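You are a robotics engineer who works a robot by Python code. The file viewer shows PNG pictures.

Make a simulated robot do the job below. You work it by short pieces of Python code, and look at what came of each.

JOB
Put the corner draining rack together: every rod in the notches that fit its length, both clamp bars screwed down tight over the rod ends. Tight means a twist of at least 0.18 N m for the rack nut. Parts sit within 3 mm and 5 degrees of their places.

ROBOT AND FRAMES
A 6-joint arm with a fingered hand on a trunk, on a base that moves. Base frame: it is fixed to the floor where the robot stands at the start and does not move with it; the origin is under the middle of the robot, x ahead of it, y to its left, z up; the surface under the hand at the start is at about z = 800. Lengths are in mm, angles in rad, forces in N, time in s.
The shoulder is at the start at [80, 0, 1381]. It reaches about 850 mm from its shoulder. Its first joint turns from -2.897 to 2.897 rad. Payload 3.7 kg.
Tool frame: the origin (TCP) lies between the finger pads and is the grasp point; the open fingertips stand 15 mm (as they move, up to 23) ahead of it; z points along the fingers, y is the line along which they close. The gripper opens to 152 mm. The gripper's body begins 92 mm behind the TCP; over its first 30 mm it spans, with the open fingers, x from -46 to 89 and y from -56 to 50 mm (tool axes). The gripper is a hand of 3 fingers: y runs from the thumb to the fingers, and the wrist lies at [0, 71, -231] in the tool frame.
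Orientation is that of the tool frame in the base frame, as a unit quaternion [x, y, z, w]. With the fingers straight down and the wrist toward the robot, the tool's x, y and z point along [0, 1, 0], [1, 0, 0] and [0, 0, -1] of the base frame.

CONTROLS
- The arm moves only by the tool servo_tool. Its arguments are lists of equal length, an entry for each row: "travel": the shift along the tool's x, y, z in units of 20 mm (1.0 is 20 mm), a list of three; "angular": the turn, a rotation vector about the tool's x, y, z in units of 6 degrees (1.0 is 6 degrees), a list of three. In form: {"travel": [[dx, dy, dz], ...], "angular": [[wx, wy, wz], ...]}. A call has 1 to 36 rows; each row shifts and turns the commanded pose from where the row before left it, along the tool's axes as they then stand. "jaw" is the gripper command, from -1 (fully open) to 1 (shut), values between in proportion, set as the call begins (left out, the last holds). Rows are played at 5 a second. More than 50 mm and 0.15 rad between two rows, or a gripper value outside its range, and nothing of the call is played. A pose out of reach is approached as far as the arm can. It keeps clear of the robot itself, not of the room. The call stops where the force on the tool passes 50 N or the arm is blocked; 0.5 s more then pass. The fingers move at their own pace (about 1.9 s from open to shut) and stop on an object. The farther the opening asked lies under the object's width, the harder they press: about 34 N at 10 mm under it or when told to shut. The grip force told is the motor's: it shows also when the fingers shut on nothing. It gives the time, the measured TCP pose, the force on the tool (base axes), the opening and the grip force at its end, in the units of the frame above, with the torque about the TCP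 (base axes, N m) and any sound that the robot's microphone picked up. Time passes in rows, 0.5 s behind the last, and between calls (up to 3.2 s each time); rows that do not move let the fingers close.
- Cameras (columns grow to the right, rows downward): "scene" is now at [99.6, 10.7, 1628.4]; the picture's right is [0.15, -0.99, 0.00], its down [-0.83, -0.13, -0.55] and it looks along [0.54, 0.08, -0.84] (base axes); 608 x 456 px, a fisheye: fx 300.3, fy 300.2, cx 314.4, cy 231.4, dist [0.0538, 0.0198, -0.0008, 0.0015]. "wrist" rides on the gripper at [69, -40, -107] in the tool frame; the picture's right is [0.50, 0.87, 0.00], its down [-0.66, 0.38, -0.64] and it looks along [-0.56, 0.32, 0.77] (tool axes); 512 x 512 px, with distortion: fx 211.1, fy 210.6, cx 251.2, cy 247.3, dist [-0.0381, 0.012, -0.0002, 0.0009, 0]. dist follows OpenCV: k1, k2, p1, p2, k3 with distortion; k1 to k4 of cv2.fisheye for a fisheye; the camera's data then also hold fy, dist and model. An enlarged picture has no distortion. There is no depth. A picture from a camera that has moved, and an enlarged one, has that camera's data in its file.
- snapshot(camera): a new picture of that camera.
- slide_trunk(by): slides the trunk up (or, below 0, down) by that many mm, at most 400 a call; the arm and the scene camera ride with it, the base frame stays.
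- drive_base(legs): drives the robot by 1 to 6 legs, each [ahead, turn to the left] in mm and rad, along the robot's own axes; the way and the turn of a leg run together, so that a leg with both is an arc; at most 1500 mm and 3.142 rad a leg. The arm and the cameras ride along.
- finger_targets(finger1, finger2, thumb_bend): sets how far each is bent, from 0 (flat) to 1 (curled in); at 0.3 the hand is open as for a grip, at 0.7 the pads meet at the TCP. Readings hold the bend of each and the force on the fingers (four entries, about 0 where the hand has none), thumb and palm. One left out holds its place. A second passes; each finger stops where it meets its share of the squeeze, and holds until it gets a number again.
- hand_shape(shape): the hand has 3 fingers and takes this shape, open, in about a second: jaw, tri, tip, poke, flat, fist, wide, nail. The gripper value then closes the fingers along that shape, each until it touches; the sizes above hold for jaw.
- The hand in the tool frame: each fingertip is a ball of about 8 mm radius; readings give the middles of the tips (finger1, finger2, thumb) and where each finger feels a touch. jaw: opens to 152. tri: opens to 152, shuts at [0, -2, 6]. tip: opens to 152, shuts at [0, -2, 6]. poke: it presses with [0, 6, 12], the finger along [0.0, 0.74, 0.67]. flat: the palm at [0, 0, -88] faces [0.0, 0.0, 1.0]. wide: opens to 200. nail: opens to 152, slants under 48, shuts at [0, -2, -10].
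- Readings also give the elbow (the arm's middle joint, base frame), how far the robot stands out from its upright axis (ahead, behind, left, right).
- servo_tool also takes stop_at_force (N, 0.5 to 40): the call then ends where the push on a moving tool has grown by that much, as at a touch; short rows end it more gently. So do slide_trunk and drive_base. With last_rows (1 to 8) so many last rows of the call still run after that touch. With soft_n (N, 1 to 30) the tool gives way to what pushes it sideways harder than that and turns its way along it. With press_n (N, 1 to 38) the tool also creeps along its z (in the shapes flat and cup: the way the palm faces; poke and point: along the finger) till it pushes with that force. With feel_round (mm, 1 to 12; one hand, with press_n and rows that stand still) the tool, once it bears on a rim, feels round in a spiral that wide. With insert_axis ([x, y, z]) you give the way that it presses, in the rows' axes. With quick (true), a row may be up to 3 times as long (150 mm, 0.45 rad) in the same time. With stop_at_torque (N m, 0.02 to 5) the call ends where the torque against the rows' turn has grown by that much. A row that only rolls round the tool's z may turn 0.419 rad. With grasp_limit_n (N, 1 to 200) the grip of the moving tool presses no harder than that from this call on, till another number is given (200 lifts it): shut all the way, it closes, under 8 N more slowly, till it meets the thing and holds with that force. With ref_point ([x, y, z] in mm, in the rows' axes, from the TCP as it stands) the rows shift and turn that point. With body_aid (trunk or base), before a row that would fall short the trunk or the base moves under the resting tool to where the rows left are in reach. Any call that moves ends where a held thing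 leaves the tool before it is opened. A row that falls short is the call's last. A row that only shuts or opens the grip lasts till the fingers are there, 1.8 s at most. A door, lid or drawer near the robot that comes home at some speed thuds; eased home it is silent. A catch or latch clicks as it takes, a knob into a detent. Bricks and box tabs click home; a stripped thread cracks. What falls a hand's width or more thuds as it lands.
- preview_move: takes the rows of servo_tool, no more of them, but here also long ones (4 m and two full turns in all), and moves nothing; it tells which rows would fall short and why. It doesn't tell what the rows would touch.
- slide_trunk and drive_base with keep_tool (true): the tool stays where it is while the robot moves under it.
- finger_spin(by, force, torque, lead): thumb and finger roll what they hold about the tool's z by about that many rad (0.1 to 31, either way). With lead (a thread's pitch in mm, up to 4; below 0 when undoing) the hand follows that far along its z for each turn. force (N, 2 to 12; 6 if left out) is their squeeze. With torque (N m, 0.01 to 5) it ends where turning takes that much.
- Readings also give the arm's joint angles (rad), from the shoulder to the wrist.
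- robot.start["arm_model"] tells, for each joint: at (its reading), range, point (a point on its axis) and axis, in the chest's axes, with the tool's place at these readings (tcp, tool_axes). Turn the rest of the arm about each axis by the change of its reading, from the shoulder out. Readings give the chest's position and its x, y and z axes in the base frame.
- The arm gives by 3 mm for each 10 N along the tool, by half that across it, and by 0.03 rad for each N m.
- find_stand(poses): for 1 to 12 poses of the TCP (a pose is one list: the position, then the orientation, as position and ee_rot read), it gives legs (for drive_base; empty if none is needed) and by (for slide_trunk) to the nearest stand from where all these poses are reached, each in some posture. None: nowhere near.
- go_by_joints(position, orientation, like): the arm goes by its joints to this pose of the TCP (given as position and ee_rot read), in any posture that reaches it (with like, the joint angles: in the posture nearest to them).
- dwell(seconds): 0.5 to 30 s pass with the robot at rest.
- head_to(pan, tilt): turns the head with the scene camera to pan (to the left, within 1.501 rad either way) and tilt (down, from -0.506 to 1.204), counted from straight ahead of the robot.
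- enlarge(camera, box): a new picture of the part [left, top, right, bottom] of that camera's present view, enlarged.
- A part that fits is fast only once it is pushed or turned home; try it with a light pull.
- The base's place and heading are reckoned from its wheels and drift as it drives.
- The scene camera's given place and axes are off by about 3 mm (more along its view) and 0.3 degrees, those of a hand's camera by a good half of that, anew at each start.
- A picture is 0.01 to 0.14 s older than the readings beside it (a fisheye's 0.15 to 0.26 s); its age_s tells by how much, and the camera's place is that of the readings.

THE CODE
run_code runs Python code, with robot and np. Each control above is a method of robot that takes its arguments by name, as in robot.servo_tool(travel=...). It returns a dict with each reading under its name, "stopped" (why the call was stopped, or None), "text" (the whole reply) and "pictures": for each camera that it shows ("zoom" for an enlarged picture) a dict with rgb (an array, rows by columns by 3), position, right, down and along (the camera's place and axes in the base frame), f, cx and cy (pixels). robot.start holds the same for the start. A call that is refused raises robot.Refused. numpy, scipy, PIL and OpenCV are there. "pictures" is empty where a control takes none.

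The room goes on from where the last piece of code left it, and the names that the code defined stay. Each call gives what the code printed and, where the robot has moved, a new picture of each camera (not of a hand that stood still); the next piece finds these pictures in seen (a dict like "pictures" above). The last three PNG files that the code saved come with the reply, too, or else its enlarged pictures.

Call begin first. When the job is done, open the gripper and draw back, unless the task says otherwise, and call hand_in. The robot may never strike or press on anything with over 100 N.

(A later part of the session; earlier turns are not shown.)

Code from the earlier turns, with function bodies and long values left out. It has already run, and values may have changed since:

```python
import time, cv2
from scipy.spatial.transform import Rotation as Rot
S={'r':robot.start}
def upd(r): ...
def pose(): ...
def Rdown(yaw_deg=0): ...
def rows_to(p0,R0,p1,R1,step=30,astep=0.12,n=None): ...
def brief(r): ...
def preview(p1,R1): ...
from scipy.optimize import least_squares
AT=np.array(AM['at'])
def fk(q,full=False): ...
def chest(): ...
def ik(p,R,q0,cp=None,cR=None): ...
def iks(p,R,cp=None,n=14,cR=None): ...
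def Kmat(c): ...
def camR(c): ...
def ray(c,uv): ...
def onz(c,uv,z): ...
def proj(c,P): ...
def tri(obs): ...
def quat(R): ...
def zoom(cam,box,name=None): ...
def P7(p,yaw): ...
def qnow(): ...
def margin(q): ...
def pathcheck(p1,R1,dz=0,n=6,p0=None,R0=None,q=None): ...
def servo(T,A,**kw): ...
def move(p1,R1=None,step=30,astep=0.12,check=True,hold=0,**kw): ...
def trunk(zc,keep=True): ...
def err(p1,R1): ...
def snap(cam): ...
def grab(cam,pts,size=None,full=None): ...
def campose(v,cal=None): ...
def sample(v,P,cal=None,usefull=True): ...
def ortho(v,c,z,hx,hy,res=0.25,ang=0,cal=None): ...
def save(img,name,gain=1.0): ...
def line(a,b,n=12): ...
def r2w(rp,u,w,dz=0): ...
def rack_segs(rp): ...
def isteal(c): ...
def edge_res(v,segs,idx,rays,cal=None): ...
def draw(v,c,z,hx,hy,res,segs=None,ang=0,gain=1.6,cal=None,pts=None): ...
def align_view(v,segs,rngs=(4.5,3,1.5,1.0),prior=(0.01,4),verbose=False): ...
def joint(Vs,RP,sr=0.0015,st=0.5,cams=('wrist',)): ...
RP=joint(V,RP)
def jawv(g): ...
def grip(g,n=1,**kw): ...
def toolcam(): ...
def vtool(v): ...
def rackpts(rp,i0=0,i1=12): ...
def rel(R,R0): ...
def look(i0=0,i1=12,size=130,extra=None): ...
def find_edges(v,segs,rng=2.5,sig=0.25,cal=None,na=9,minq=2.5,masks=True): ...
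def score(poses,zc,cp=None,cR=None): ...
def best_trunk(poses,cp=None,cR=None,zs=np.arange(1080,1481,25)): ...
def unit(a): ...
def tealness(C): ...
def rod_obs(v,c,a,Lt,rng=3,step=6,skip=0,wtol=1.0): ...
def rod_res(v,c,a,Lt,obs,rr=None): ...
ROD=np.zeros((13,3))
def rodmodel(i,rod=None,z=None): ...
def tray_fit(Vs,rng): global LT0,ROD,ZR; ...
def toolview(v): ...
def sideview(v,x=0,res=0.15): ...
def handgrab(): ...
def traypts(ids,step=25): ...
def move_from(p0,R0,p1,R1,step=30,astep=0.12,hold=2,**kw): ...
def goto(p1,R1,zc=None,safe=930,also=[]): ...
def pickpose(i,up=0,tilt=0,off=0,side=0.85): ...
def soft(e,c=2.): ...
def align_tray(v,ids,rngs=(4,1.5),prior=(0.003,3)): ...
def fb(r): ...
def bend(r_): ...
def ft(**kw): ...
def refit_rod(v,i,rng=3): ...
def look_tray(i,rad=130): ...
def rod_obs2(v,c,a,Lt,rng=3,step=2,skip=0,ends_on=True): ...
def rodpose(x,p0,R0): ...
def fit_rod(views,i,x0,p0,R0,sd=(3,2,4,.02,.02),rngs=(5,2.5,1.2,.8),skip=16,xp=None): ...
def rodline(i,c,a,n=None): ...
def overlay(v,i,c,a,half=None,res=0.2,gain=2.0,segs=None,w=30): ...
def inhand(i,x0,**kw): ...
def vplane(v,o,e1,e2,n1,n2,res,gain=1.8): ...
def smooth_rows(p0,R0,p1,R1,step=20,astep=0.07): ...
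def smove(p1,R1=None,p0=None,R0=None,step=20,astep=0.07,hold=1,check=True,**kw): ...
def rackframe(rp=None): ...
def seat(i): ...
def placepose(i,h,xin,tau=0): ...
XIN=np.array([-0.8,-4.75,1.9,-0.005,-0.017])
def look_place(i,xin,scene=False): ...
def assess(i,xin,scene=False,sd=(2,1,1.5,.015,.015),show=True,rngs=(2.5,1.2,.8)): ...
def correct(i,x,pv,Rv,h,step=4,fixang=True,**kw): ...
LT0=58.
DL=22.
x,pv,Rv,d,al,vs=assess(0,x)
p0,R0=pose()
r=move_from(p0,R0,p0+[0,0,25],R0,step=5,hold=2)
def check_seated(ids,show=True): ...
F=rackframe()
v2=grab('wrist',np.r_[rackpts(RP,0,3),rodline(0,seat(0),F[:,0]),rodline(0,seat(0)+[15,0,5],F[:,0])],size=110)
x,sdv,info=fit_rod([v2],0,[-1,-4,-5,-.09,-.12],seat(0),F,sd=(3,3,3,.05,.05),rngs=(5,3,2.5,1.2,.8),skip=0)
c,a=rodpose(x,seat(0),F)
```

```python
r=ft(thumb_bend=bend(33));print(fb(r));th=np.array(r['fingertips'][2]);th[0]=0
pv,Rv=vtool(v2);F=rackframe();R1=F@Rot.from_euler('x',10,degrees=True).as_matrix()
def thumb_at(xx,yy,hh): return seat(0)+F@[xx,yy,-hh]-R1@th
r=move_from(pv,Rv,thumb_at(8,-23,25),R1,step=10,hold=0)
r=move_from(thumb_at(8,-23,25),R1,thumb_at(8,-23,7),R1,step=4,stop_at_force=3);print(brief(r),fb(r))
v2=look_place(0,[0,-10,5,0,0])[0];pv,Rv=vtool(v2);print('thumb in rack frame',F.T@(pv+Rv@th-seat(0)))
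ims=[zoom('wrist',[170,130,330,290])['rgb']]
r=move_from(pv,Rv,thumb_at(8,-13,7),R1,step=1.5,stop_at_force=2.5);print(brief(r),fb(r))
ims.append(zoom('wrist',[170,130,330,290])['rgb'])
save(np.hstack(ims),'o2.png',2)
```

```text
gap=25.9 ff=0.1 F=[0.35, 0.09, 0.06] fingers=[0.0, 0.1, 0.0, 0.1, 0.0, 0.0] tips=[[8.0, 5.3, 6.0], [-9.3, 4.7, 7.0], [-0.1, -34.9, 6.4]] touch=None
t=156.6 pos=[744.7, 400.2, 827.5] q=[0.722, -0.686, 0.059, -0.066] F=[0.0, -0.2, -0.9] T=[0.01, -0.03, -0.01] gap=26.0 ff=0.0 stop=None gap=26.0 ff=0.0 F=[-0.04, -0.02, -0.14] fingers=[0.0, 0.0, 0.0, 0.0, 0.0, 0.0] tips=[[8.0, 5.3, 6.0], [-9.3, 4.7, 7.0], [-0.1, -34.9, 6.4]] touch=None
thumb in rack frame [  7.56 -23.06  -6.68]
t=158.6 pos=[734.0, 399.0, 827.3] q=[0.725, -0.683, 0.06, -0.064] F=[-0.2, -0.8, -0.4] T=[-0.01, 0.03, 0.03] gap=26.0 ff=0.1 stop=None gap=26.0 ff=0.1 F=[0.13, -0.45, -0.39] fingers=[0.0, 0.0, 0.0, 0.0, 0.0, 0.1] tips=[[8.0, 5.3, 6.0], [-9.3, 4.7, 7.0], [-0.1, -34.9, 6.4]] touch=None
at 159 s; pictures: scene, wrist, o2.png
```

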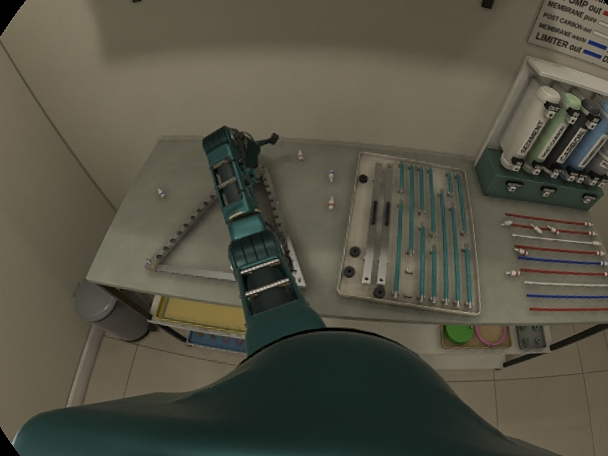

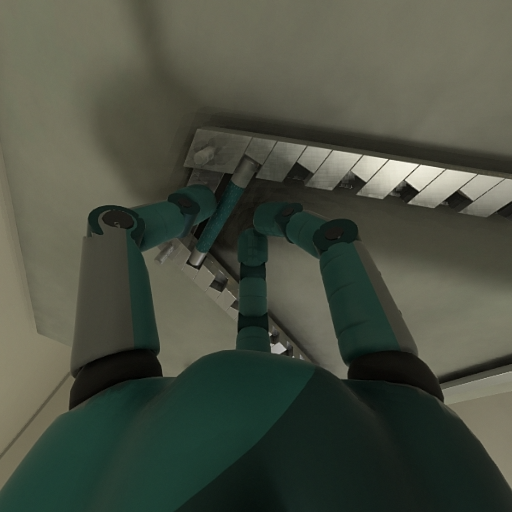

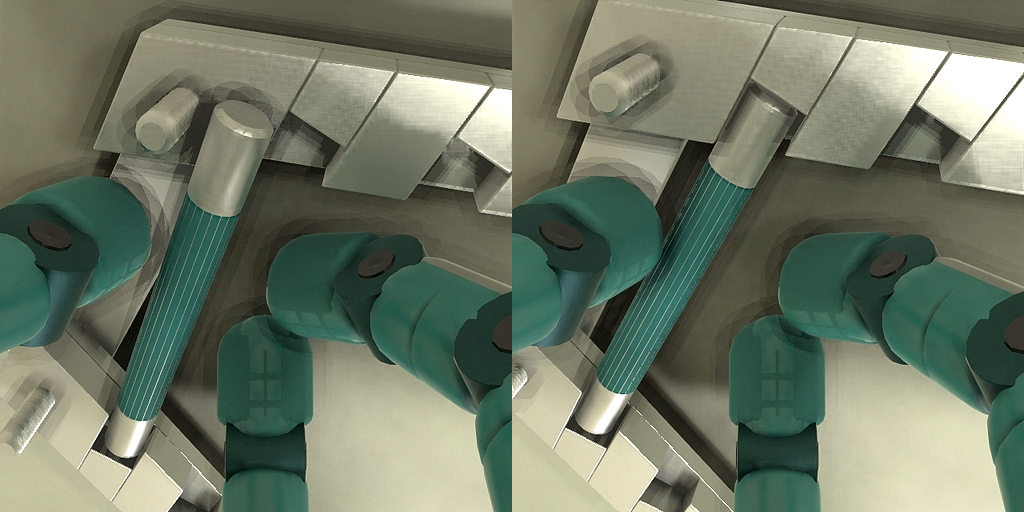

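```python
r=move_from(thumb_at(8,-13,7),R1,thumb_at(8,-16,9),R1,hold=0)
r=move_from(thumb_at(8,-16,9),R1,thumb_at(8,-16,45),R1,step=8)
v=check_seated([0])
# reach: shoulder to wrist
q=AT.copy();q[3]=0.2;_,_,pts=fk(q,True);p_,R_=fk(q)
print('wrist in tool',R_.T@(pts[4]-p_))
for j4 in (0.035,0.2,0.3,0.4,0.5,0.7):
    q[3]=j4;_,_,pts=fk(q,True);print(j4,np.linalg.norm(pts[4]-pts[1]).round(1))
WR=R_.T@(fk(AT*1.0,True)[2][4]-fk(AT)[0]) if False else Rot.from_matrix(fk(AT)[1]).inv().apply(fk(AT,True)[2][4]-fk(AT)[0])
def wdist(p,R,b):
    w=p+R@WR;s=np.array([b[0]+80*np.cos(b[2]),b[1]+80*np.sin(b[2])]);return np.linalg.norm(w[:2]-s)
for b in ((80,116,0),(98,40,0),(100,0,0.05),(103,-40,.1),(105,-80,0)):
    s=f'{b}: '
    for i in (1,2,5,7,8,11):
        t=[t for t in range(0,40) if wdist(*pickpose(i,0,tilt=-t),b)<598 or wdist(*pickpose(i,0,tilt=t),b)<598];s+=f' pick{i}:{t[0] if t else None}'
    for i in (1,2,3,5):
        t=[t for t in range(0,40) if wdist(*placepose(i,0,XIN,t),b)<598];s+=f' place{i}:{t[0] if t else None}'
    print(s)
print(pickpose(1,0,tilt=10)[1][:,2])
```

```text
rod 0 offset [ 1.09 -0.81 -1.63] [-0.01 -1.04] [('w', 90, 90, [(-1, 0.02), (1, -0.02)])]
wrist in tool [  -0.03   70.72 -230.59]
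0.035 604.2
0.2 607.1
0.3 606.9
0.4 605.2
0.5 602.0
0.7 591.2
(80, 116, 0):  pick1:26 pick2:17 pick5:10 pick7:13 pick8:4 pick11:0 place1:0 place2:0 place3:0 place5:0
(98, 40, 0):  pick1:16 pick2:11 pick5:3 pick7:2 pick8:0 pick11:0 place1:0 place2:0 place3:0 place5:0
(100, 0, 0.05):  pick1:13 pick2:11 pick5:2 pick7:0 pick8:0 pick11:0 place1:7 place2:1 place3:0 place5:0
(103, -40, 0.1):  pick1:11 pick2:12 pick5:2 pick7:0 pick8:0 pick11:0 place1:15 place2:8 place3:2 place5:0
(105, -80, 0):  pick1:10 pick2:13 pick5:2 pick7:0 pick8:0 pick11:0 place1:30 place2:22 place3:15 place5:2
[ 0.17 -0.01 -0.98]
at 161 s; pictures: scene, wrist, o1.png
```

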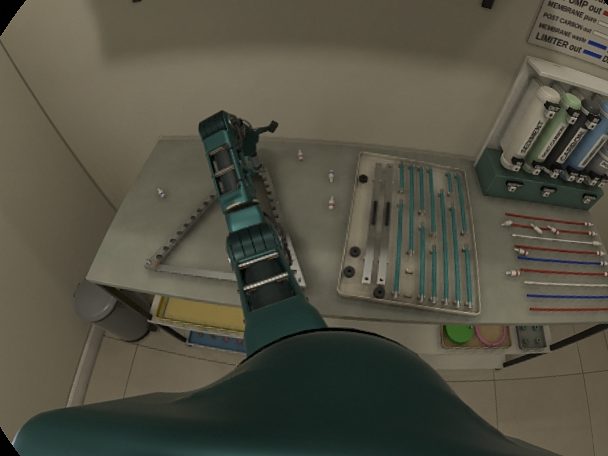

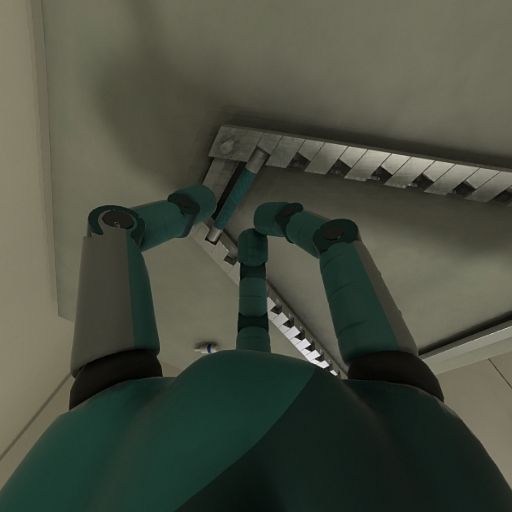

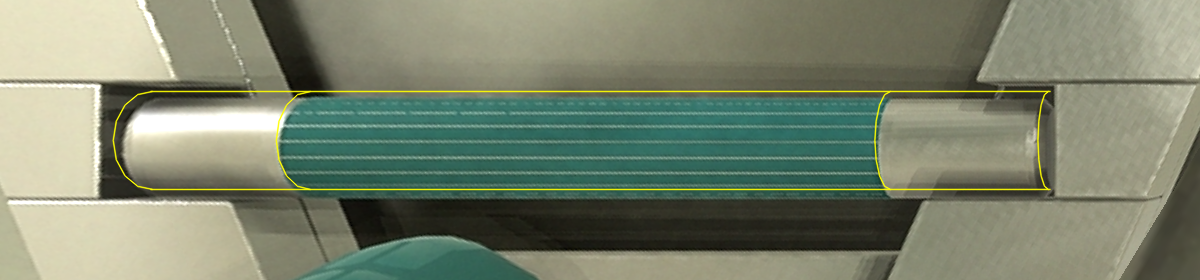

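```python
r=trunk(1290,keep=False);r=smove([640,200,960],Rdown(150),step=40,astep=.14);r=trunk(1400,keep=False)
r=smove([600,100,1030],Rdown(130),step=40,astep=.14);print(brief(r))
vs0=grab('scene',np.r_[line([400,-200,800],[360,600,800],12)],size=120)
im=ortho(vs0,[380,250],800,40,350,0.5);im=np.clip(im*1.6,0,255).astype(np.uint8).copy()
for xx in range(350,420,10): cv2.line(im,(0,int((420-xx)/.5)),(1400,int((420-xx)/.5)),(255,255,0) if xx!=380 else (255,0,0),1)
save(im,'o1.png')
def drive_to(tx,ty,th):
    x,y,h=S['r']['robot x, y, heading'];a=np.arctan2(ty-y,tx-x);d=np.hypot(tx-x,ty-y)
    r=upd(robot.drive_base(legs=[[0,float(a-h)],[float(d),0],[0,float(th-a)]]));print(r['stopped'],r['robot x, y, heading'],r['chest position']);return r
```

```text
t=167.9 pos=[599.6, 98.0, 1028.3] q=[-0.343, 0.94, 0.0, -0.001] F=[0.7, 0.1, -0.6] T=[-0.01, 0.0, 0.02] gap=26.0 ff=0.0 stop=None
at 168 s; pictures: scene, wrist, o1.png
```

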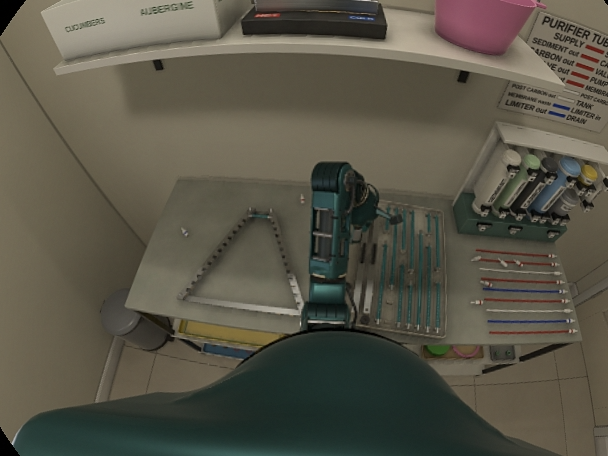

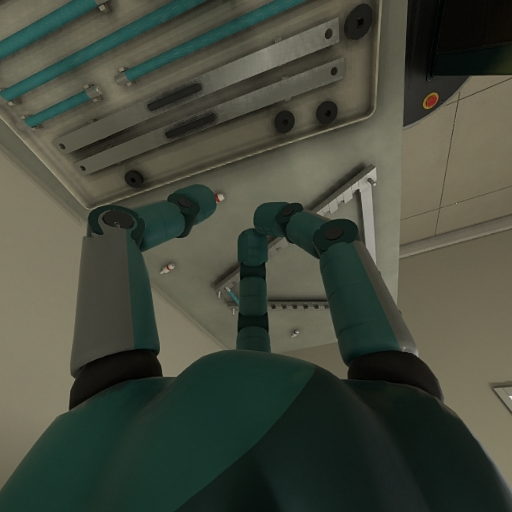

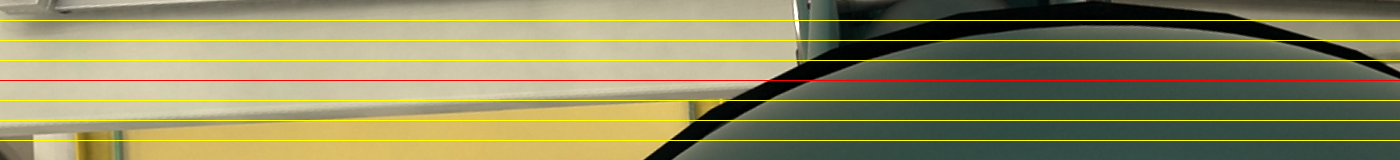

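```python
r=drive_to(99,0,0.05)
r=trunk(1300,keep=False)
r=smove([640,330,930],Rdown(175),step=40,astep=.14,hold=3);print(brief(r))
def coarse_rack(v,span=14,aspan=1.5):
    """search a planar shift/turn of the view that best lays the rack model on picture edges"""
    v['adj']=np.zeros(6);segs,kinds=rack_segs(RP);res=0.5;c=r2w(RP,-150,0)
    im=ortho(v,c,RP[3],200,220,res);g=np.log(im.mean(-1)+8);ok=cv2.erode(((im.sum(-1)>0)&~isteal(im)).astype(np.uint8),np.ones((7,7)))
    g=cv2.GaussianBlur(g.astype(np.float32),(0,0),0.8);gx=cv2.Sobel(g,cv2.CV_32F,0,1)*ok;gy=cv2.Sobel(g,cv2.CV_32F,1,0)*ok
    gx=np.clip(gx,-.6,.6);gy=np.clip(gy,-.6,.6)
    pts=(segs[:,0,None]+(segs[:,1]-segs[:,0])[:,None]*np.linspace(0,1,5)[None,:,None]).reshape(-1,3)
    d=np.repeat(unit(segs[:,1]-segs[:,0]),5,0);best=(-1,)
    sh=np.arange(-span,span+.1,res)
    for a in np.radians(np.arange(-aspan,aspan+.01,.15)):
        Q=(pts-c)@Rot.from_euler('z',a).as_matrix().T
        r0=np.round((200-Q[:,0])/res).astype(int);c0=np.round((220-Q[:,1])/res).astype(int);k=np.round(sh/res).astype(int)
        rr=np.clip(r0[:,None,None]-k[None,:,None],0,g.shape[0]-1);cc=np.clip(c0[:,None,None]-k[None,None,:],0,g.shape[1]-1)
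        s=np.abs(gx[rr,cc]*(-d[:,1])[:,None,None]+gy[rr,cc]*d[:,0][:,None,None]).sum(0)
        i,j=np.unravel_index(s.argmax(),s.shape)
        if s[i,j]>best[0]: best=(s[i,j],sh[i],sh[j],a,s[i,j]/np.median(s))
    return best,c
def shift_rack(dx,dy,da,c):
    RP[:2]=(Rot.from_euler('z',da).apply(np.r_[RP[:2]-c[:2],0])+c+[dx,dy,0])[:2];RP[2]+=da
def refit_rack(Vs):
    """rack's place (x, y, heading, z) from views, each with its small pose error"""
    segs,_=rack_segs(RP)
    for v in Vs: align_view(v,segs,rngs=(3,1.5,.8),prior=(0.004,3))
    def f(x):
        rp=RP.copy();rp[:4]=x[:4];sg,_=rack_segs(rp);out=[[(x[3]-RP[3])/0.5]]
        for k,v in enumerate(Vs):
            v['adj']=x[4+6*k:10+6*k];out+=[soft(edge_res(v,sg,*v['obs'])/.15),v['adj'][:3]/.0015,v['adj'][3:]/.5]
        return np.concatenate(out)
    o=least_squares(f,np.r_[RP[:4],np.concatenate([v['adj'] for v in Vs])],x_scale=np.r_[1,1,.003,1,([.002]*3+[1]*3)*len(Vs)]);f(o.x);RP[:4]=o.x[:4]
    segs,_=rack_segs(RP);print('rack',RP[:2],np.degrees(RP[2]).round(2),RP[3].round(2),[(len(v['obs'][0]),np.median(np.abs(edge_res(v,segs,*v['obs']))).round(3)) for v in Vs])
RP_old=RP.copy()
v=grab('wrist',rackpts(RP),size=120);b,c=coarse_rack(v);print(b);shift_rack(*b[1:4],c);refit_rack([v]);va=v
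```

```text
stopped in leg 2: the robot was blocked (the scanner: something stands in the base's way); the commanded pose is now the measured one [90.9, 75.4, -1.39] [87.8, 75.7, 1402.0]
Traceback (most recent call last):
  File "code44", line 4, in <module>
    r=smove([640,330,930],Rdown(175),step=40,astep=.14,hold=3);print(brief(r))
  File "code35", line 19, in smove
    if e>0.006: raise RuntimeError(f'path not reachable e={e:.3f} margins={mm} q={q}')
                ^^^^^^^^^^^^^^^^^^^^^^^^^^^^^^^^^^^^^^^^^^^^^^^^^^^^^^^^^^^^^^^^^^^^^^
RuntimeError: path not reachable e=0.064 margins=[0.84 1.11 0.12 2.11 0.   0.42] q=[-2.02  1.05  0.    0.64 -0.48 -1.17 -2.36]
at 176 s; pictures: scene, wrist
```

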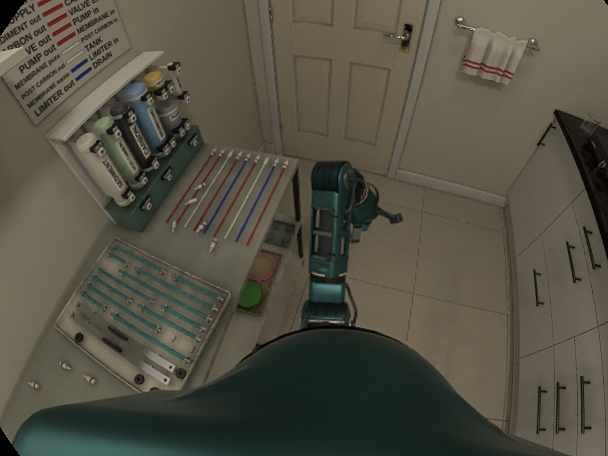

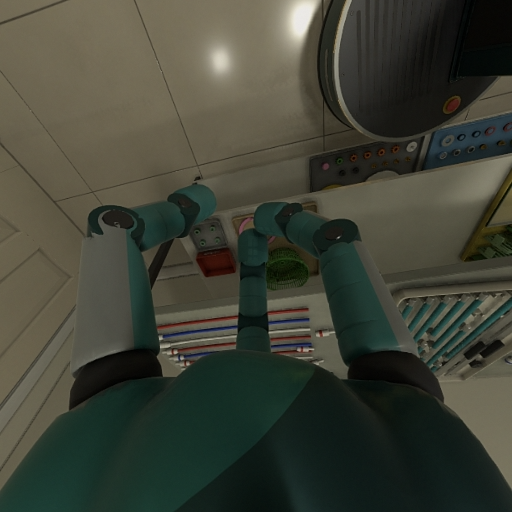

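```python
print(S['r']['text'])
z=zoom('wrist',[300,60,512,272]);save(z['rgb'],'o1.png',1.8)
v=grab('wrist',np.array([[x,y,100] for x in (300,360,420) for y in range(-300,300,50)]),size=120)
ims=[]
for zz in (100,250):
    im=np.clip(ortho(v,[340,-50],zz,120,300,0.5)*2,0,255).astype(np.uint8).copy()
    for xx in range(300,440,20): cv2.line(im,(0,int((460-xx)/.5)),(1400,int((460-xx)/.5)),(255,255,0) if xx!=380 else (255,0,0),1)
    ims.append(im)
save(np.vstack(ims),'o2.png')
```

```text
clock: 176.3
position: [163.3, -437.7, 926.9]
ee_rot: [0.339, 0.941, 0.001, -0.001]
force: [-0.7, -0.5, 0.5]
ft_torque: [0.04, 0.03, 0.0]
finger_gap: 26.0
finger_force: 0.1
shape: fingers
bend: [0.69, 0.69, 0.56]
finger forces: [0.0, 0.0, 0.1, 0.0, 0.1, 0.0]
fingertips: [[8.0, 5.3, 6.0], [-9.3, 4.7, 7.0], [-0.1, -34.9, 6.4]]
joint angles: [-0.093, 0.443, 0.0, 1.868, -0.576, -1.822, -2.466]
elbow: [153.1, -173.4, 1010.5]
trunk travel left (down, up): [-661.0, 179.0]
robot x, y, heading: [90.9, 75.3, -1.39]
stands out: [575.0, 268.0, 304.0, 304.0]
chest position: [87.9, 75.0, 1301.7]
chest axes: [[0.1787, -0.9839, 0.0], [0.9839, 0.1787, 0.0], [0.0, 0.0, 1.0]]
head pan, tilt: [0.15, 0.99]
stops so far: 1
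at 176 s; pictures: o1.png, o2.png
```

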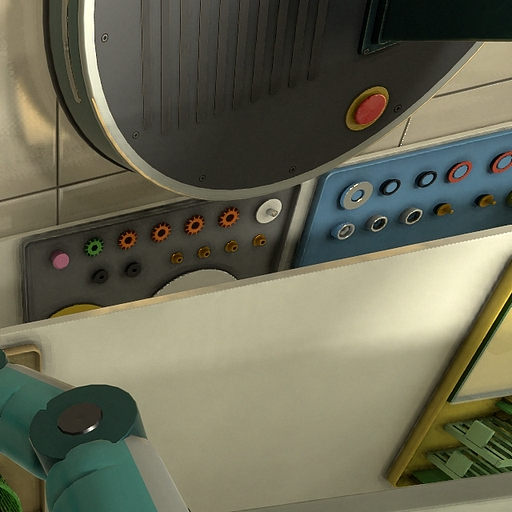

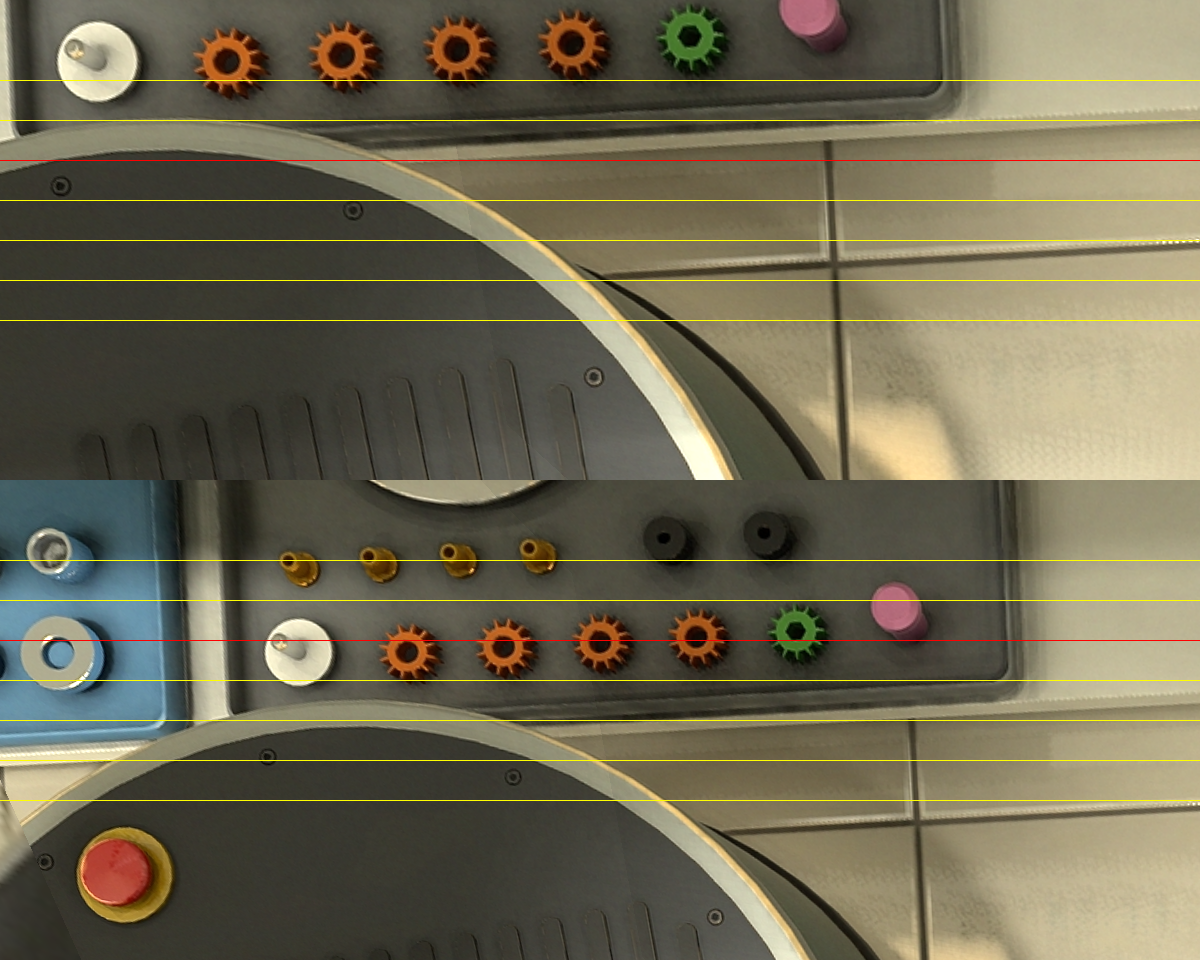

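```python
r=trunk(1400,keep=False)
r=drive_to(91,-10,0.03)
print(r['text'])
```

```text
None [86.0, -13.4, 0.015] [88.7, -12.7, 1398.6]
clock: 183.9
position: [607.1, -24.7, 1024.0]
ee_rot: [-0.349, 0.937, 0.0, -0.001]
force: [-0.5, -0.3, 0.3]
ft_torque: [-0.02, -0.02, -0.03]
finger_gap: 26.0
finger_force: 0.1
shape: fingers
bend: [0.69, 0.69, 0.56]
finger forces: [0.0, 0.1, 0.1, 0.1, 0.0, 0.0]
fingertips: [[8.0, 5.3, 6.0], [-9.3, 4.7, 7.0], [-0.1, -34.9, 6.4]]
joint angles: [-0.093, 0.443, 0.0, 1.866, -0.576, -1.82, -2.466]
elbow: [345.7, 7.5, 1109.3]
trunk travel left (down, up): [-759.0, 81.0]
robot x, y, heading: [86.0, -13.4, 0.015]
stands out: [575.0, 268.0, 304.0, 304.0]
chest position: [88.7, -12.7, 1398.6]
chest axes: [[0.9999, 0.0124, -0.0001], [-0.0124, 0.9999, 0.0002], [0.0001, -0.0002, 1.0]]
head pan, tilt: [0.15, 0.99]
stops so far: 1
at 184 s; pictures: scene, wrist
```

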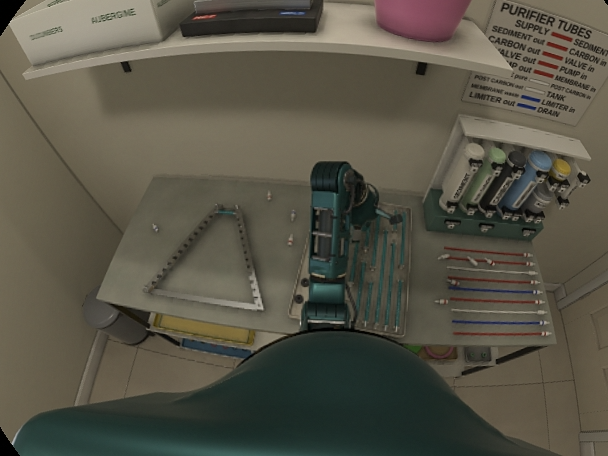

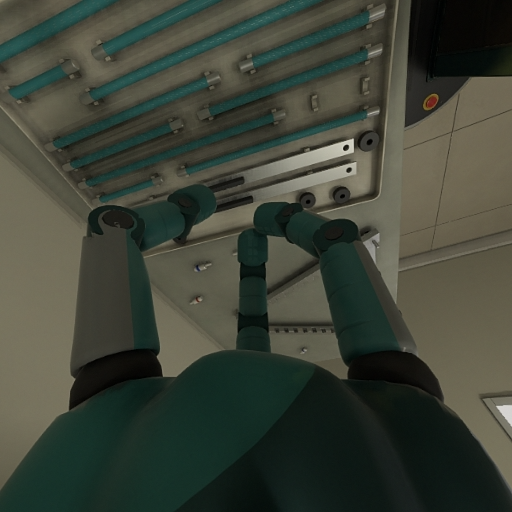

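```python
r=trunk(1300,keep=False)
r=smove([620,330,930],Rdown(175),step=40,astep=.14,hold=3);print(brief(r))
def coarse_rack(v,span=14,aspan=1.5):
    v['adj']=np.zeros(6);segs,kinds=rack_segs(RP);res=0.5;c=r2w(RP,-150,0)
    im=ortho(v,c,RP[3],200,220,res);g=np.log(im.mean(-1)+8);ok=cv2.erode(((im.sum(-1)>0)&~isteal(im)).astype(np.uint8),np.ones((7,7)))
    g=cv2.GaussianBlur(g.astype(np.float32),(0,0),0.8);gx=cv2.Sobel(g,cv2.CV_32F,0,1)*ok;gy=cv2.Sobel(g,cv2.CV_32F,1,0)*ok
    gx=np.clip(gx,-.6,.6);gy=np.clip(gy,-.6,.6)
    pts=(segs[:,0,None]+(segs[:,1]-segs[:,0])[:,None]*np.linspace(0,1,5)[None,:,None]).reshape(-1,3)
    d=np.repeat(unit(segs[:,1]-segs[:,0]),5,0);best=(-1,)
    sh=np.arange(-span,span+.1,res)
    for a in np.radians(np.arange(-aspan,aspan+.01,.15)):
        Q=(pts-c)@Rot.from_euler('z',a).as_matrix().T
        r0=np.round((200-Q[:,0])/res).astype(int);c0=np.round((220-Q[:,1])/res).astype(int);k=np.round(sh/res).astype(int)
        rr=np.clip(r0[:,None,None]-k[None,:,None],0,g.shape[0]-1);cc=np.clip(c0[:,None,None]-k[None,None,:],0,g.shape[1]-1)
        s=np.abs(gx[rr,cc]*(-d[:,1])[:,None,None]+gy[rr,cc]*d[:,0][:,None,None]).sum(0)
        i,j=np.unravel_index(s.argmax(),s.shape)
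        if s[i,j]>best[0]: best=(s[i,j],sh[i],sh[j],a,s[i,j]/np.median(s))
    return best,c
def shift_rack(dx,dy,da,c):
    RP[:2]=(Rot.from_euler('z',da).apply(np.r_[RP[:2]-c[:2],0])+c+[dx,dy,0])[:2];RP[2]+=da
def refit_rack(Vs):
    segs,_=rack_segs(RP)
    for v in Vs: align_view(v,segs,rngs=(3,1.5,.8),prior=(0.004,3))
    def f(x):
        rp=RP.copy();rp[:4]=x[:4];sg,_=rack_segs(rp);out=[[(x[3]-RP[3])/0.5]]
        for k,v in enumerate(Vs):
            v['adj']=x[4+6*k:10+6*k];out+=[soft(edge_res(v,sg,*v['obs'])/.15),v['adj'][:3]/.0015,v['adj'][3:]/.5]
        return np.concatenate(out)
    o=least_squares(f,np.r_[RP[:4],np.concatenate([v['adj'] for v in Vs])],x_scale=np.r_[1,1,.003,1,([.002]*3+[1]*3)*len(Vs)]);f(o.x);RP[:4]=o.x[:4]
    segs,_=rack_segs(RP);print('rack',RP[:2],np.degrees(RP[2]).round(2),RP[3].round(2),[(len(v['obs'][0]),np.median(np.abs(edge_res(v,segs,*v['obs']))).round(3)) for v in Vs])
RP_old=RP.copy()
va=grab('wrist',rackpts(RP),size=120);b,c=coarse_rack(va);print(b);shift_rack(*b[1:4],c);refit_rack([va])
r=smove([650,370,900],Rdown(185),hold=3);vb=grab('wrist',rackpts(RP),size=120);refit_rack([va,vb])
print('old',RP_old[:2],np.degrees(RP_old[2]))
save(draw(vb,r2w(RP,-150,0),RP[3],190,210,0.4,rack_segs(RP)[0],RP[2]),'o1.png')
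```

```text
t=188.7 pos=[619.1, 328.8, 931.4] q=[-0.674, 0.739, 0.001, -0.003] F=[-0.1, 0.0, 0.5] T=[-0.03, 0.0, -0.04] gap=26.0 ff=0.0 stop=None
(np.float64(289.0780316556786), np.float64(0.0), np.float64(2.0), np.float64(0.002617993877991477), np.float64(3.4129556799543788))
rack [755.13 412.36] 3.34 823.99 [(99, np.float64(0.071))]
rack [754.07 412.32] 3.37 824.27 [(99, np.float64(0.066)), (89, np.float64(0.061))]
old [755.11 409.39] 3.186997644110412
at 190 s; pictures: scene, wrist, o1.png
```

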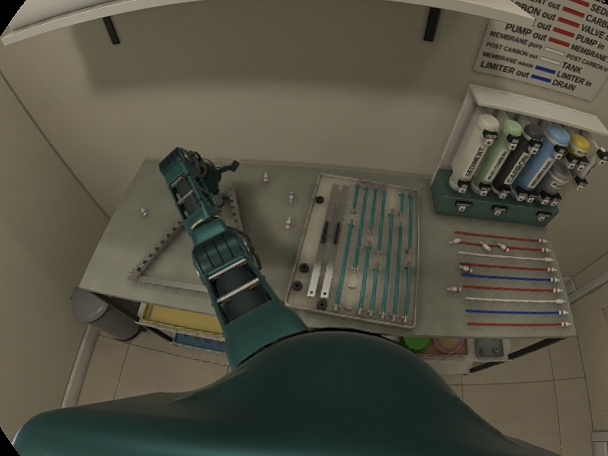

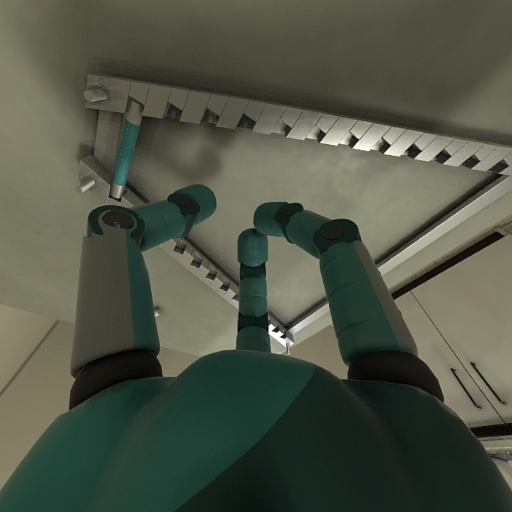

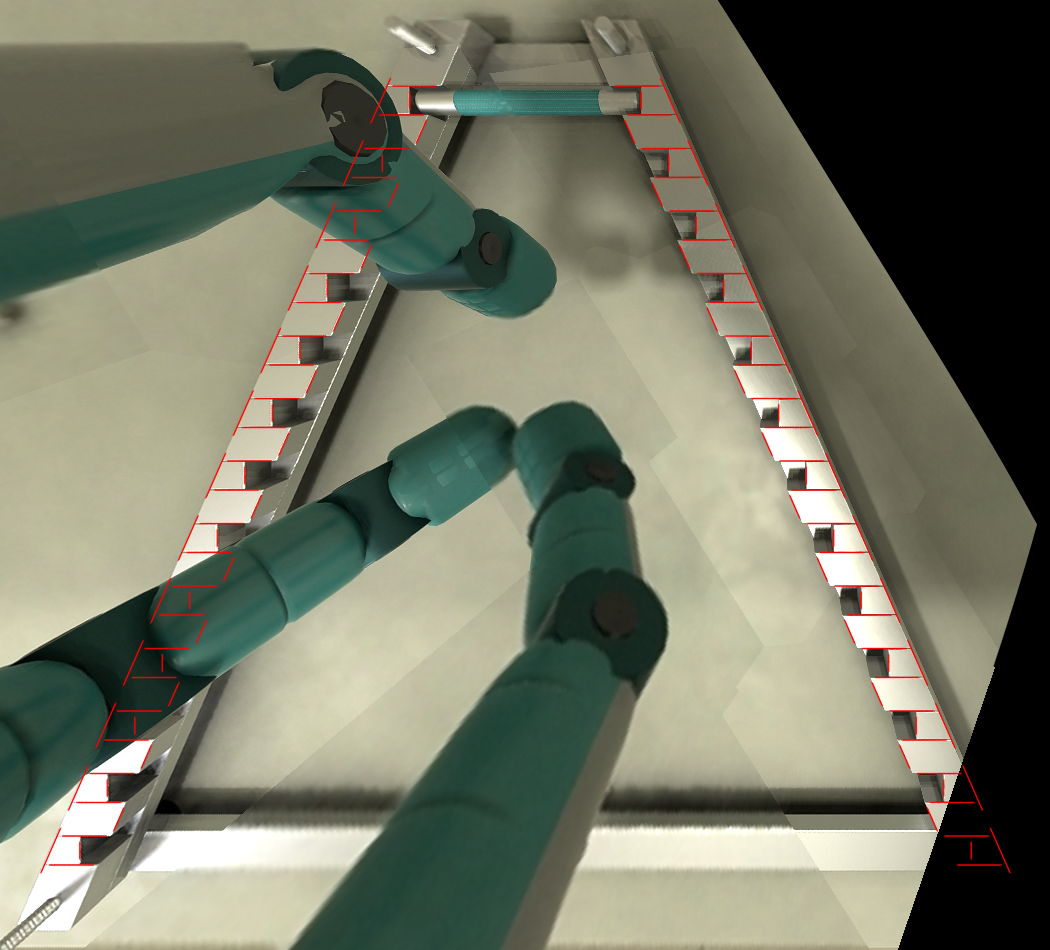

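```python
def shift_tray(old,new):
    da=new[2]-old[2];Rz=Rot.from_euler('z',da).as_matrix()[:2,:2]
    ROD[:,:2]=(ROD[:,:2]-old[:2])@Rz.T+new[:2];ROD[:,2]+=da
# bring the tray model to the rack's scale (22 mm steps), then follow the drift
m=ROD[:,:2].mean(0);ROD[:,:2]=m+(ROD[:,:2]-m)*22/21.91;ZR=816.6
shift_tray(RP_old,RP)
GT=np.array([0,-7.0,5.5])
def pickpose(i,up=0,tilt=0,roll=0,gt=None):
    c,a=rodmodel(i);R=Rdown(90+np.degrees(ROD[i,2]))@Rot.from_euler('x',roll,degrees=True).as_matrix()@Rot.from_euler('y',-tilt,degrees=True).as_matrix()
    return c-R@(GT if gt is None else gt)+[0,0,up],R
for i in (1,2,5,7,8):
    for t in (0,3,5,8,12,14,16,18):
        z,s=best_trunk([pickpose(i,0,t),pickpose(i,35,t)],zs=np.arange(1040,1201,20))
        if s>0.2: print(i,t,z,round(s,2));break
for i in (1,2,3,4):
    for t in (0,5,10,12,14,16,18):
        z,s=best_trunk([placepose(i,0,XIN,t),placepose(i,40,XIN,t)],zs=np.arange(1040,1301,20))
        if s>0.25: print('place',i,t,z,round(s,2));break
```

```text
1 14 1060 0.26
2 14 1080 0.29
5 5 1120 0.26
7 0 1080 0.26
8 0 1200 0.27
place 1 12 1060 0.29
place 2 5 1060 0.27
place 3 0 1080 0.32
place 4 0 1080 0.48
at 190 s; pictures: none, as the robot has not moved
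```

```python
def segcheck(p0,R0,p1,R1,zc,q=None,n=6):
    cp,cR=chest();cp=np.array([cp[0],cp[1],zc]);q=qnow() if q is None else q
    rv=Rot.from_matrix(R0.T@R1).as_rotvec();best=9
    for s in np.linspace(0,1,n+1):
        q,e=ik(p0+(np.array(p1)-p0)*s,R0@Rot.from_rotvec(rv*s).as_matrix(),q,cp,cR)
        if e>2e-3: return -e,q
        m=margin(q);el=cp[2]+fk(q,True)[2][2][2]
        best=min(best,m[4]*2,m[2]*.6,m[5]*3,m[1],(el-900)/150)
    return best,q
def travel(p1,R1,zc1,step=20,astep=.07,hold=1,need=0.12):
    """straight move to p1,R1 with the trunk ending at zc1; the trunk slides under the resting tool at a fitting point"""
    p0,R0=pose();z0=S['r']['chest position'][2];p1=np.array(p1,float);rv=Rot.from_matrix(R0.T@R1).as_rotvec()
    at=lambda s:(p0+(p1-p0)*s,R0@Rot.from_rotvec(rv*s).as_matrix())
    if abs(zc1-z0)<8:
        sc_,q=segcheck(p0,R0,p1,R1,z0)
        if sc_>0.03: return smove(p1,R1,step=step,astep=astep,hold=hold)
    opts=[]
    for s in (0,1,.5,.25,.75):
        a,q=segcheck(p0,R0,*at(s),z0,n=max(1,int(6*s)));b,q=segcheck(*at(s),p1,R1,zc1,q,n=max(1,int(6*(1-s))))
        opts.append((min(a,b),s))
        if min(a,b)>=need: break
    sc_,s=max(opts)
    if sc_>0.04:
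        if s>0: smove(*at(s),step=step,astep=astep,hold=1 if s<1 else 0)
        trunk(zc1)
        return smove(p1,R1,step=step,astep=astep,hold=hold)
    opts2=[]
    for zm in np.linspace(z0,zc1,5)[1:-1].tolist()+[max(z0,zc1)+60]:
      for s1,s2 in ((0,1),(.25,.75),(0,.7),(.3,1)):
        a,q=segcheck(p0,R0,*at(s1),z0,n=2);b,q=segcheck(*at(s1),*at(s2),zm,q,n=4);c,q=segcheck(*at(s2),p1,R1,zc1,q,n=2);opts2.append((min(a,b,c),zm,s1,s2))
    sc_,zm,s1,s2=max(opts2)
    if sc_<=0.04: raise RuntimeError(f'no way {opts} {max(opts2)}')
    if s1>0: smove(*at(s1),step=step,astep=astep)
    trunk(zm);smove(*at(s2),step=step,astep=astep);trunk(zc1)
    return smove(p1,R1,step=step,astep=astep,hold=hold)
def preset():
    r=ft(finger1=bend(9),finger2=bend(9),thumb_bend=bend(19));return r
r=preset();print(fb(r))
i=1;TILT=16
p,R=pickpose(i,75,TILT);r=travel(p,R,1100,step=35,astep=.12);print(brief(r),r['elbow'])
p,R=pickpose(i,30,TILT);r=smove(p,R,step=15,hold=2);print(brief(r),r['joint angles'])
v=look_tray(i);print(v['q'],v['adj'][3:],np.degrees(v['adj'][:3]));print(ROD[i].copy(),refit_rod(v,i),ROD[i]);pv,Rv=vtool(v);p,R=pickpose(i,30,TILT);print('err',pv-p,rel(Rv,R))
save(overlay(v,i,*rodmodel(i),res=.15,w=40),'o1.png')
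```

```text
gap=11.1 ff=0.0 F=[-0.01, 0.15, 0.0] fingers=[0.0, 0.0, 0.0, 0.0, 0.0, 0.0] tips=[[8.0, 5.3, 6.0], [-9.3, 4.7, 7.0], [-0.1, -20.1, 6.7]] touch=None
t=199.6 pos=[814.0, -174.2, 898.8] q=[0.021, 0.99, -0.004, 0.138] F=[0.0, 0.1, 0.6] T=[0.01, -0.02, 0.02] gap=11.0 ff=0.0 stop=None [502.4, -63.9, 1049.1]
t=201.1 pos=[818.1, -172.9, 852.0] q=[0.021, 0.99, -0.004, 0.138] F=[-0.6, 0.1, 0.1] T=[0.0, -0.02, -0.01] gap=11.0 ff=0.1 stop=None [0.159, 1.267, 0.0, 0.6, -0.668, -1.522, -1.66]
(78, 0.04, [0.0, -0.0, -0.0]) [-0.13  0.15  1.04] [ 0.03  0.02 -0.05]
[ 818.9  -179.76   -0.04] (26, 1) [ 823.69 -177.45   -0.04]
err [-4.66 -1.92  0.54] [-0.2   0.14 -0.13]
at 201 s; pictures: scene, wrist, o1.png
```

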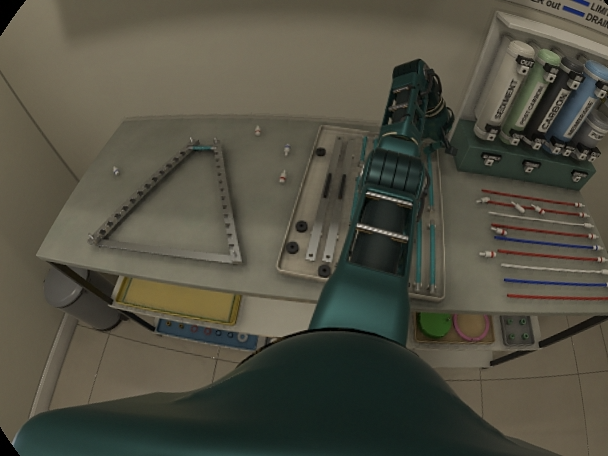

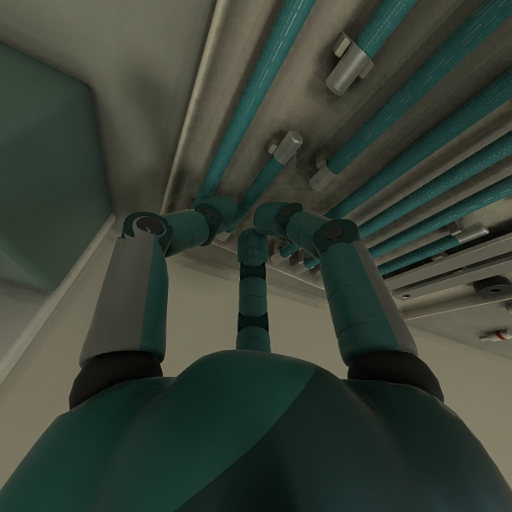

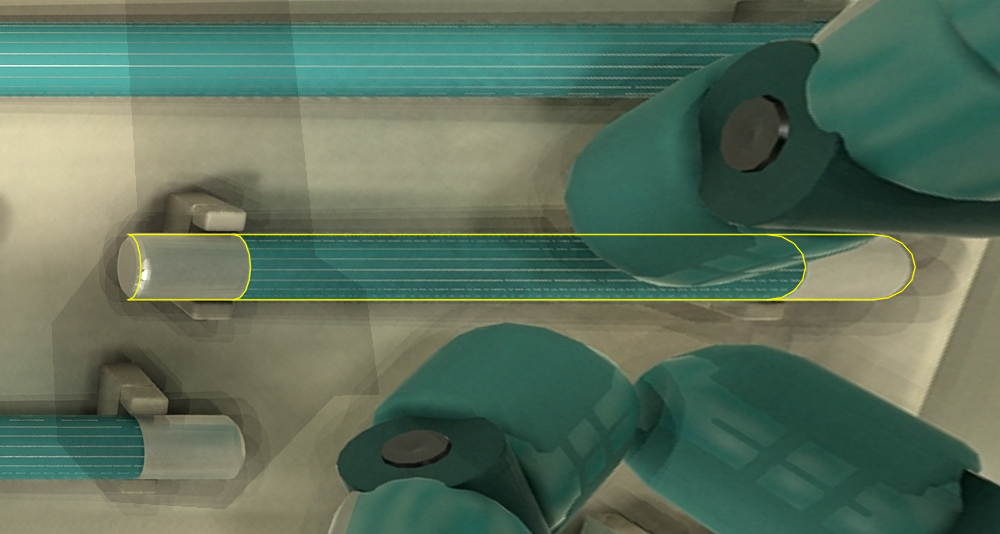

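```python
def descend_pick(i,pv,Rv,tilt=0,roll=0):
    p,R=pickpose(i,13,tilt,roll);move_from(pv,Rv,p,R,step=10,hold=2)
    v=look_tray(i);refit_rod(v,i,2);pv,Rv=vtool(v);p,R=pickpose(i,13,tilt,roll);print(v['q'],'err at +13',pv-p,rel(Rv,R))
    p,R=pickpose(i,0,tilt,roll);p1=p+[0,0,10];move_from(pv,Rv,p1,R,hold=0)
    r=move_from(p1,R,p,R,step=3.5,stop_at_force=4);print(fb(r))
    v=look_tray(i);pv,Rv=vtool(v);g=Rv.T@(rodmodel(i)[0]-pv);print(v['q'],'rod centre in tool',g)
    return v,pv,Rv,g
v,pv,Rv,g=descend_pick(1,pv,Rv,TILT)
save(zoom('wrist',[170,120,350,300])['rgb'],'o2.png',2)
```

```text
(84, 0.06, [-0.0, -0.0, 0.0]) err at +13 [ 0.13 -0.38 -0.02] [ 0.03 -0.28 -0.03]
gap=9.9 ff=1.3 F=[-0.08, -0.76, 0.32] fingers=[0.6, 0.4, 0.0, 0.1, 1.5, 0.0] tips=[[9.1, 5.4, 6.1], [-9.1, 5.8, 6.3], [-0.2, -18.0, 7.7]] touch=[[10.4, 0.1, 16.8], [-9.2, -2.4, 5.7], [-1.5, -11.2, 4.2]]
(66, 0.09, [-0.0]) rod centre in tool [ 0.44 -6.82  5.5 ]
at 204 s; pictures: scene, wrist, o2.png
```

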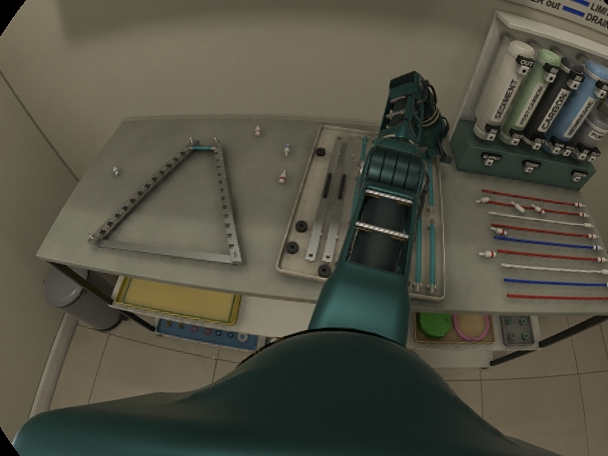

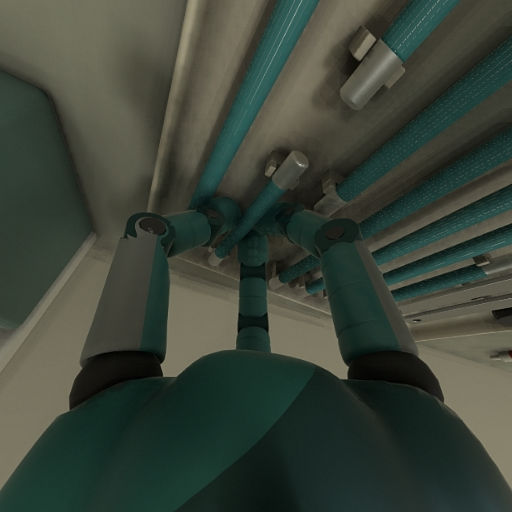

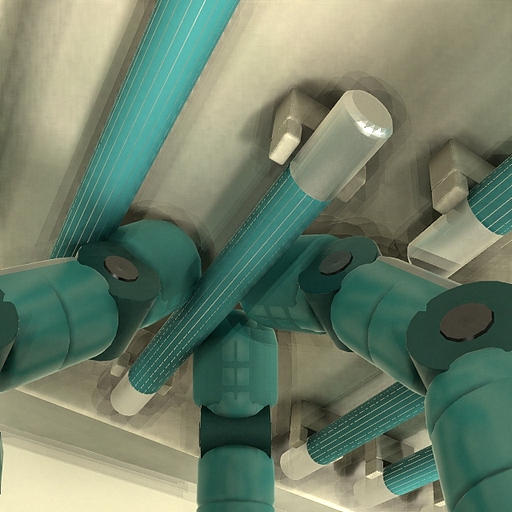

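```python
ims=[]
r=servo([[0,-1.0/20,0],[0,0,0]],[[0,0,0]]*2)
r=ft(thumb_bend=bend(13.5));print(fb(r));ims.append(zoom('wrist',[170,120,350,300])['rgb'])
r=upd(robot.dwell(seconds=1.5));print(fb(r))
p0,R0=pose();r=move_from(p0,R0,p0+[0,0,8],R0,step=1.5);print(fb(r));ims.append(zoom('wrist',[170,120,350,300])['rgb'])
x,sd,info,v=inhand(1,[0,-4.8,2.5,0,-.14],sd=(3,2,3,.05,.15),rngs=(6,4,2.5,1.2,.8));print(x[:3],np.degrees(x[3:]),info)
save(np.hstack(ims),'o2.png',2);save(overlay(v,1,*rodpose(x,np.zeros(3),np.eye(3)),res=.12,w=16),'o1.png')
```

```text
gap=7.0 ff=7.5 F=[-0.21, -1.7, 0.88] fingers=[2.8, 3.2, 0.1, 0.0, 8.0, 0.0] tips=[[9.1, 5.4, 6.1], [-10.3, 5.9, 6.2], [0.8, -14.9, 7.0]] touch=[[9.4, -1.6, 10.8], [-9.7, -0.5, 5.9], [-1.1, -10.1, 5.1]]
gap=7.1 ff=7.0 F=[-0.38, -3.62, 0.5] fingers=[3.0, 3.1, 0.0, 0.1, 8.0, 0.0] tips=[[9.1, 5.4, 6.1], [-10.3, 5.9, 6.2], [0.8, -14.9, 7.0]] touch=[[8.8, -1.0, 11.3], [-10.4, -1.3, 6.3], [-1.2, -10.4, 5.3]]
STOP stopped in row 7: the held thing left the tool; the commanded pose is now the measured one
gap=6.4 ff=0.3 F=[-0.4, 0.3, 0.6] fingers=[0.1, 0.1, 0.0, 0.0, 0.2, 0.0] tips=[[9.1, 5.4, 6.1], [-7.8, 4.7, 6.3], [-0.5, -14.3, 6.1]] touch=None
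[ 0.36 -3.95 -0.57] [ 4.2  -5.97] [('w', 53, 47, [(-1, 0.0), (1, -0.0)])]
at 210 s; pictures: scene, wrist, o2.png, o1.png
```

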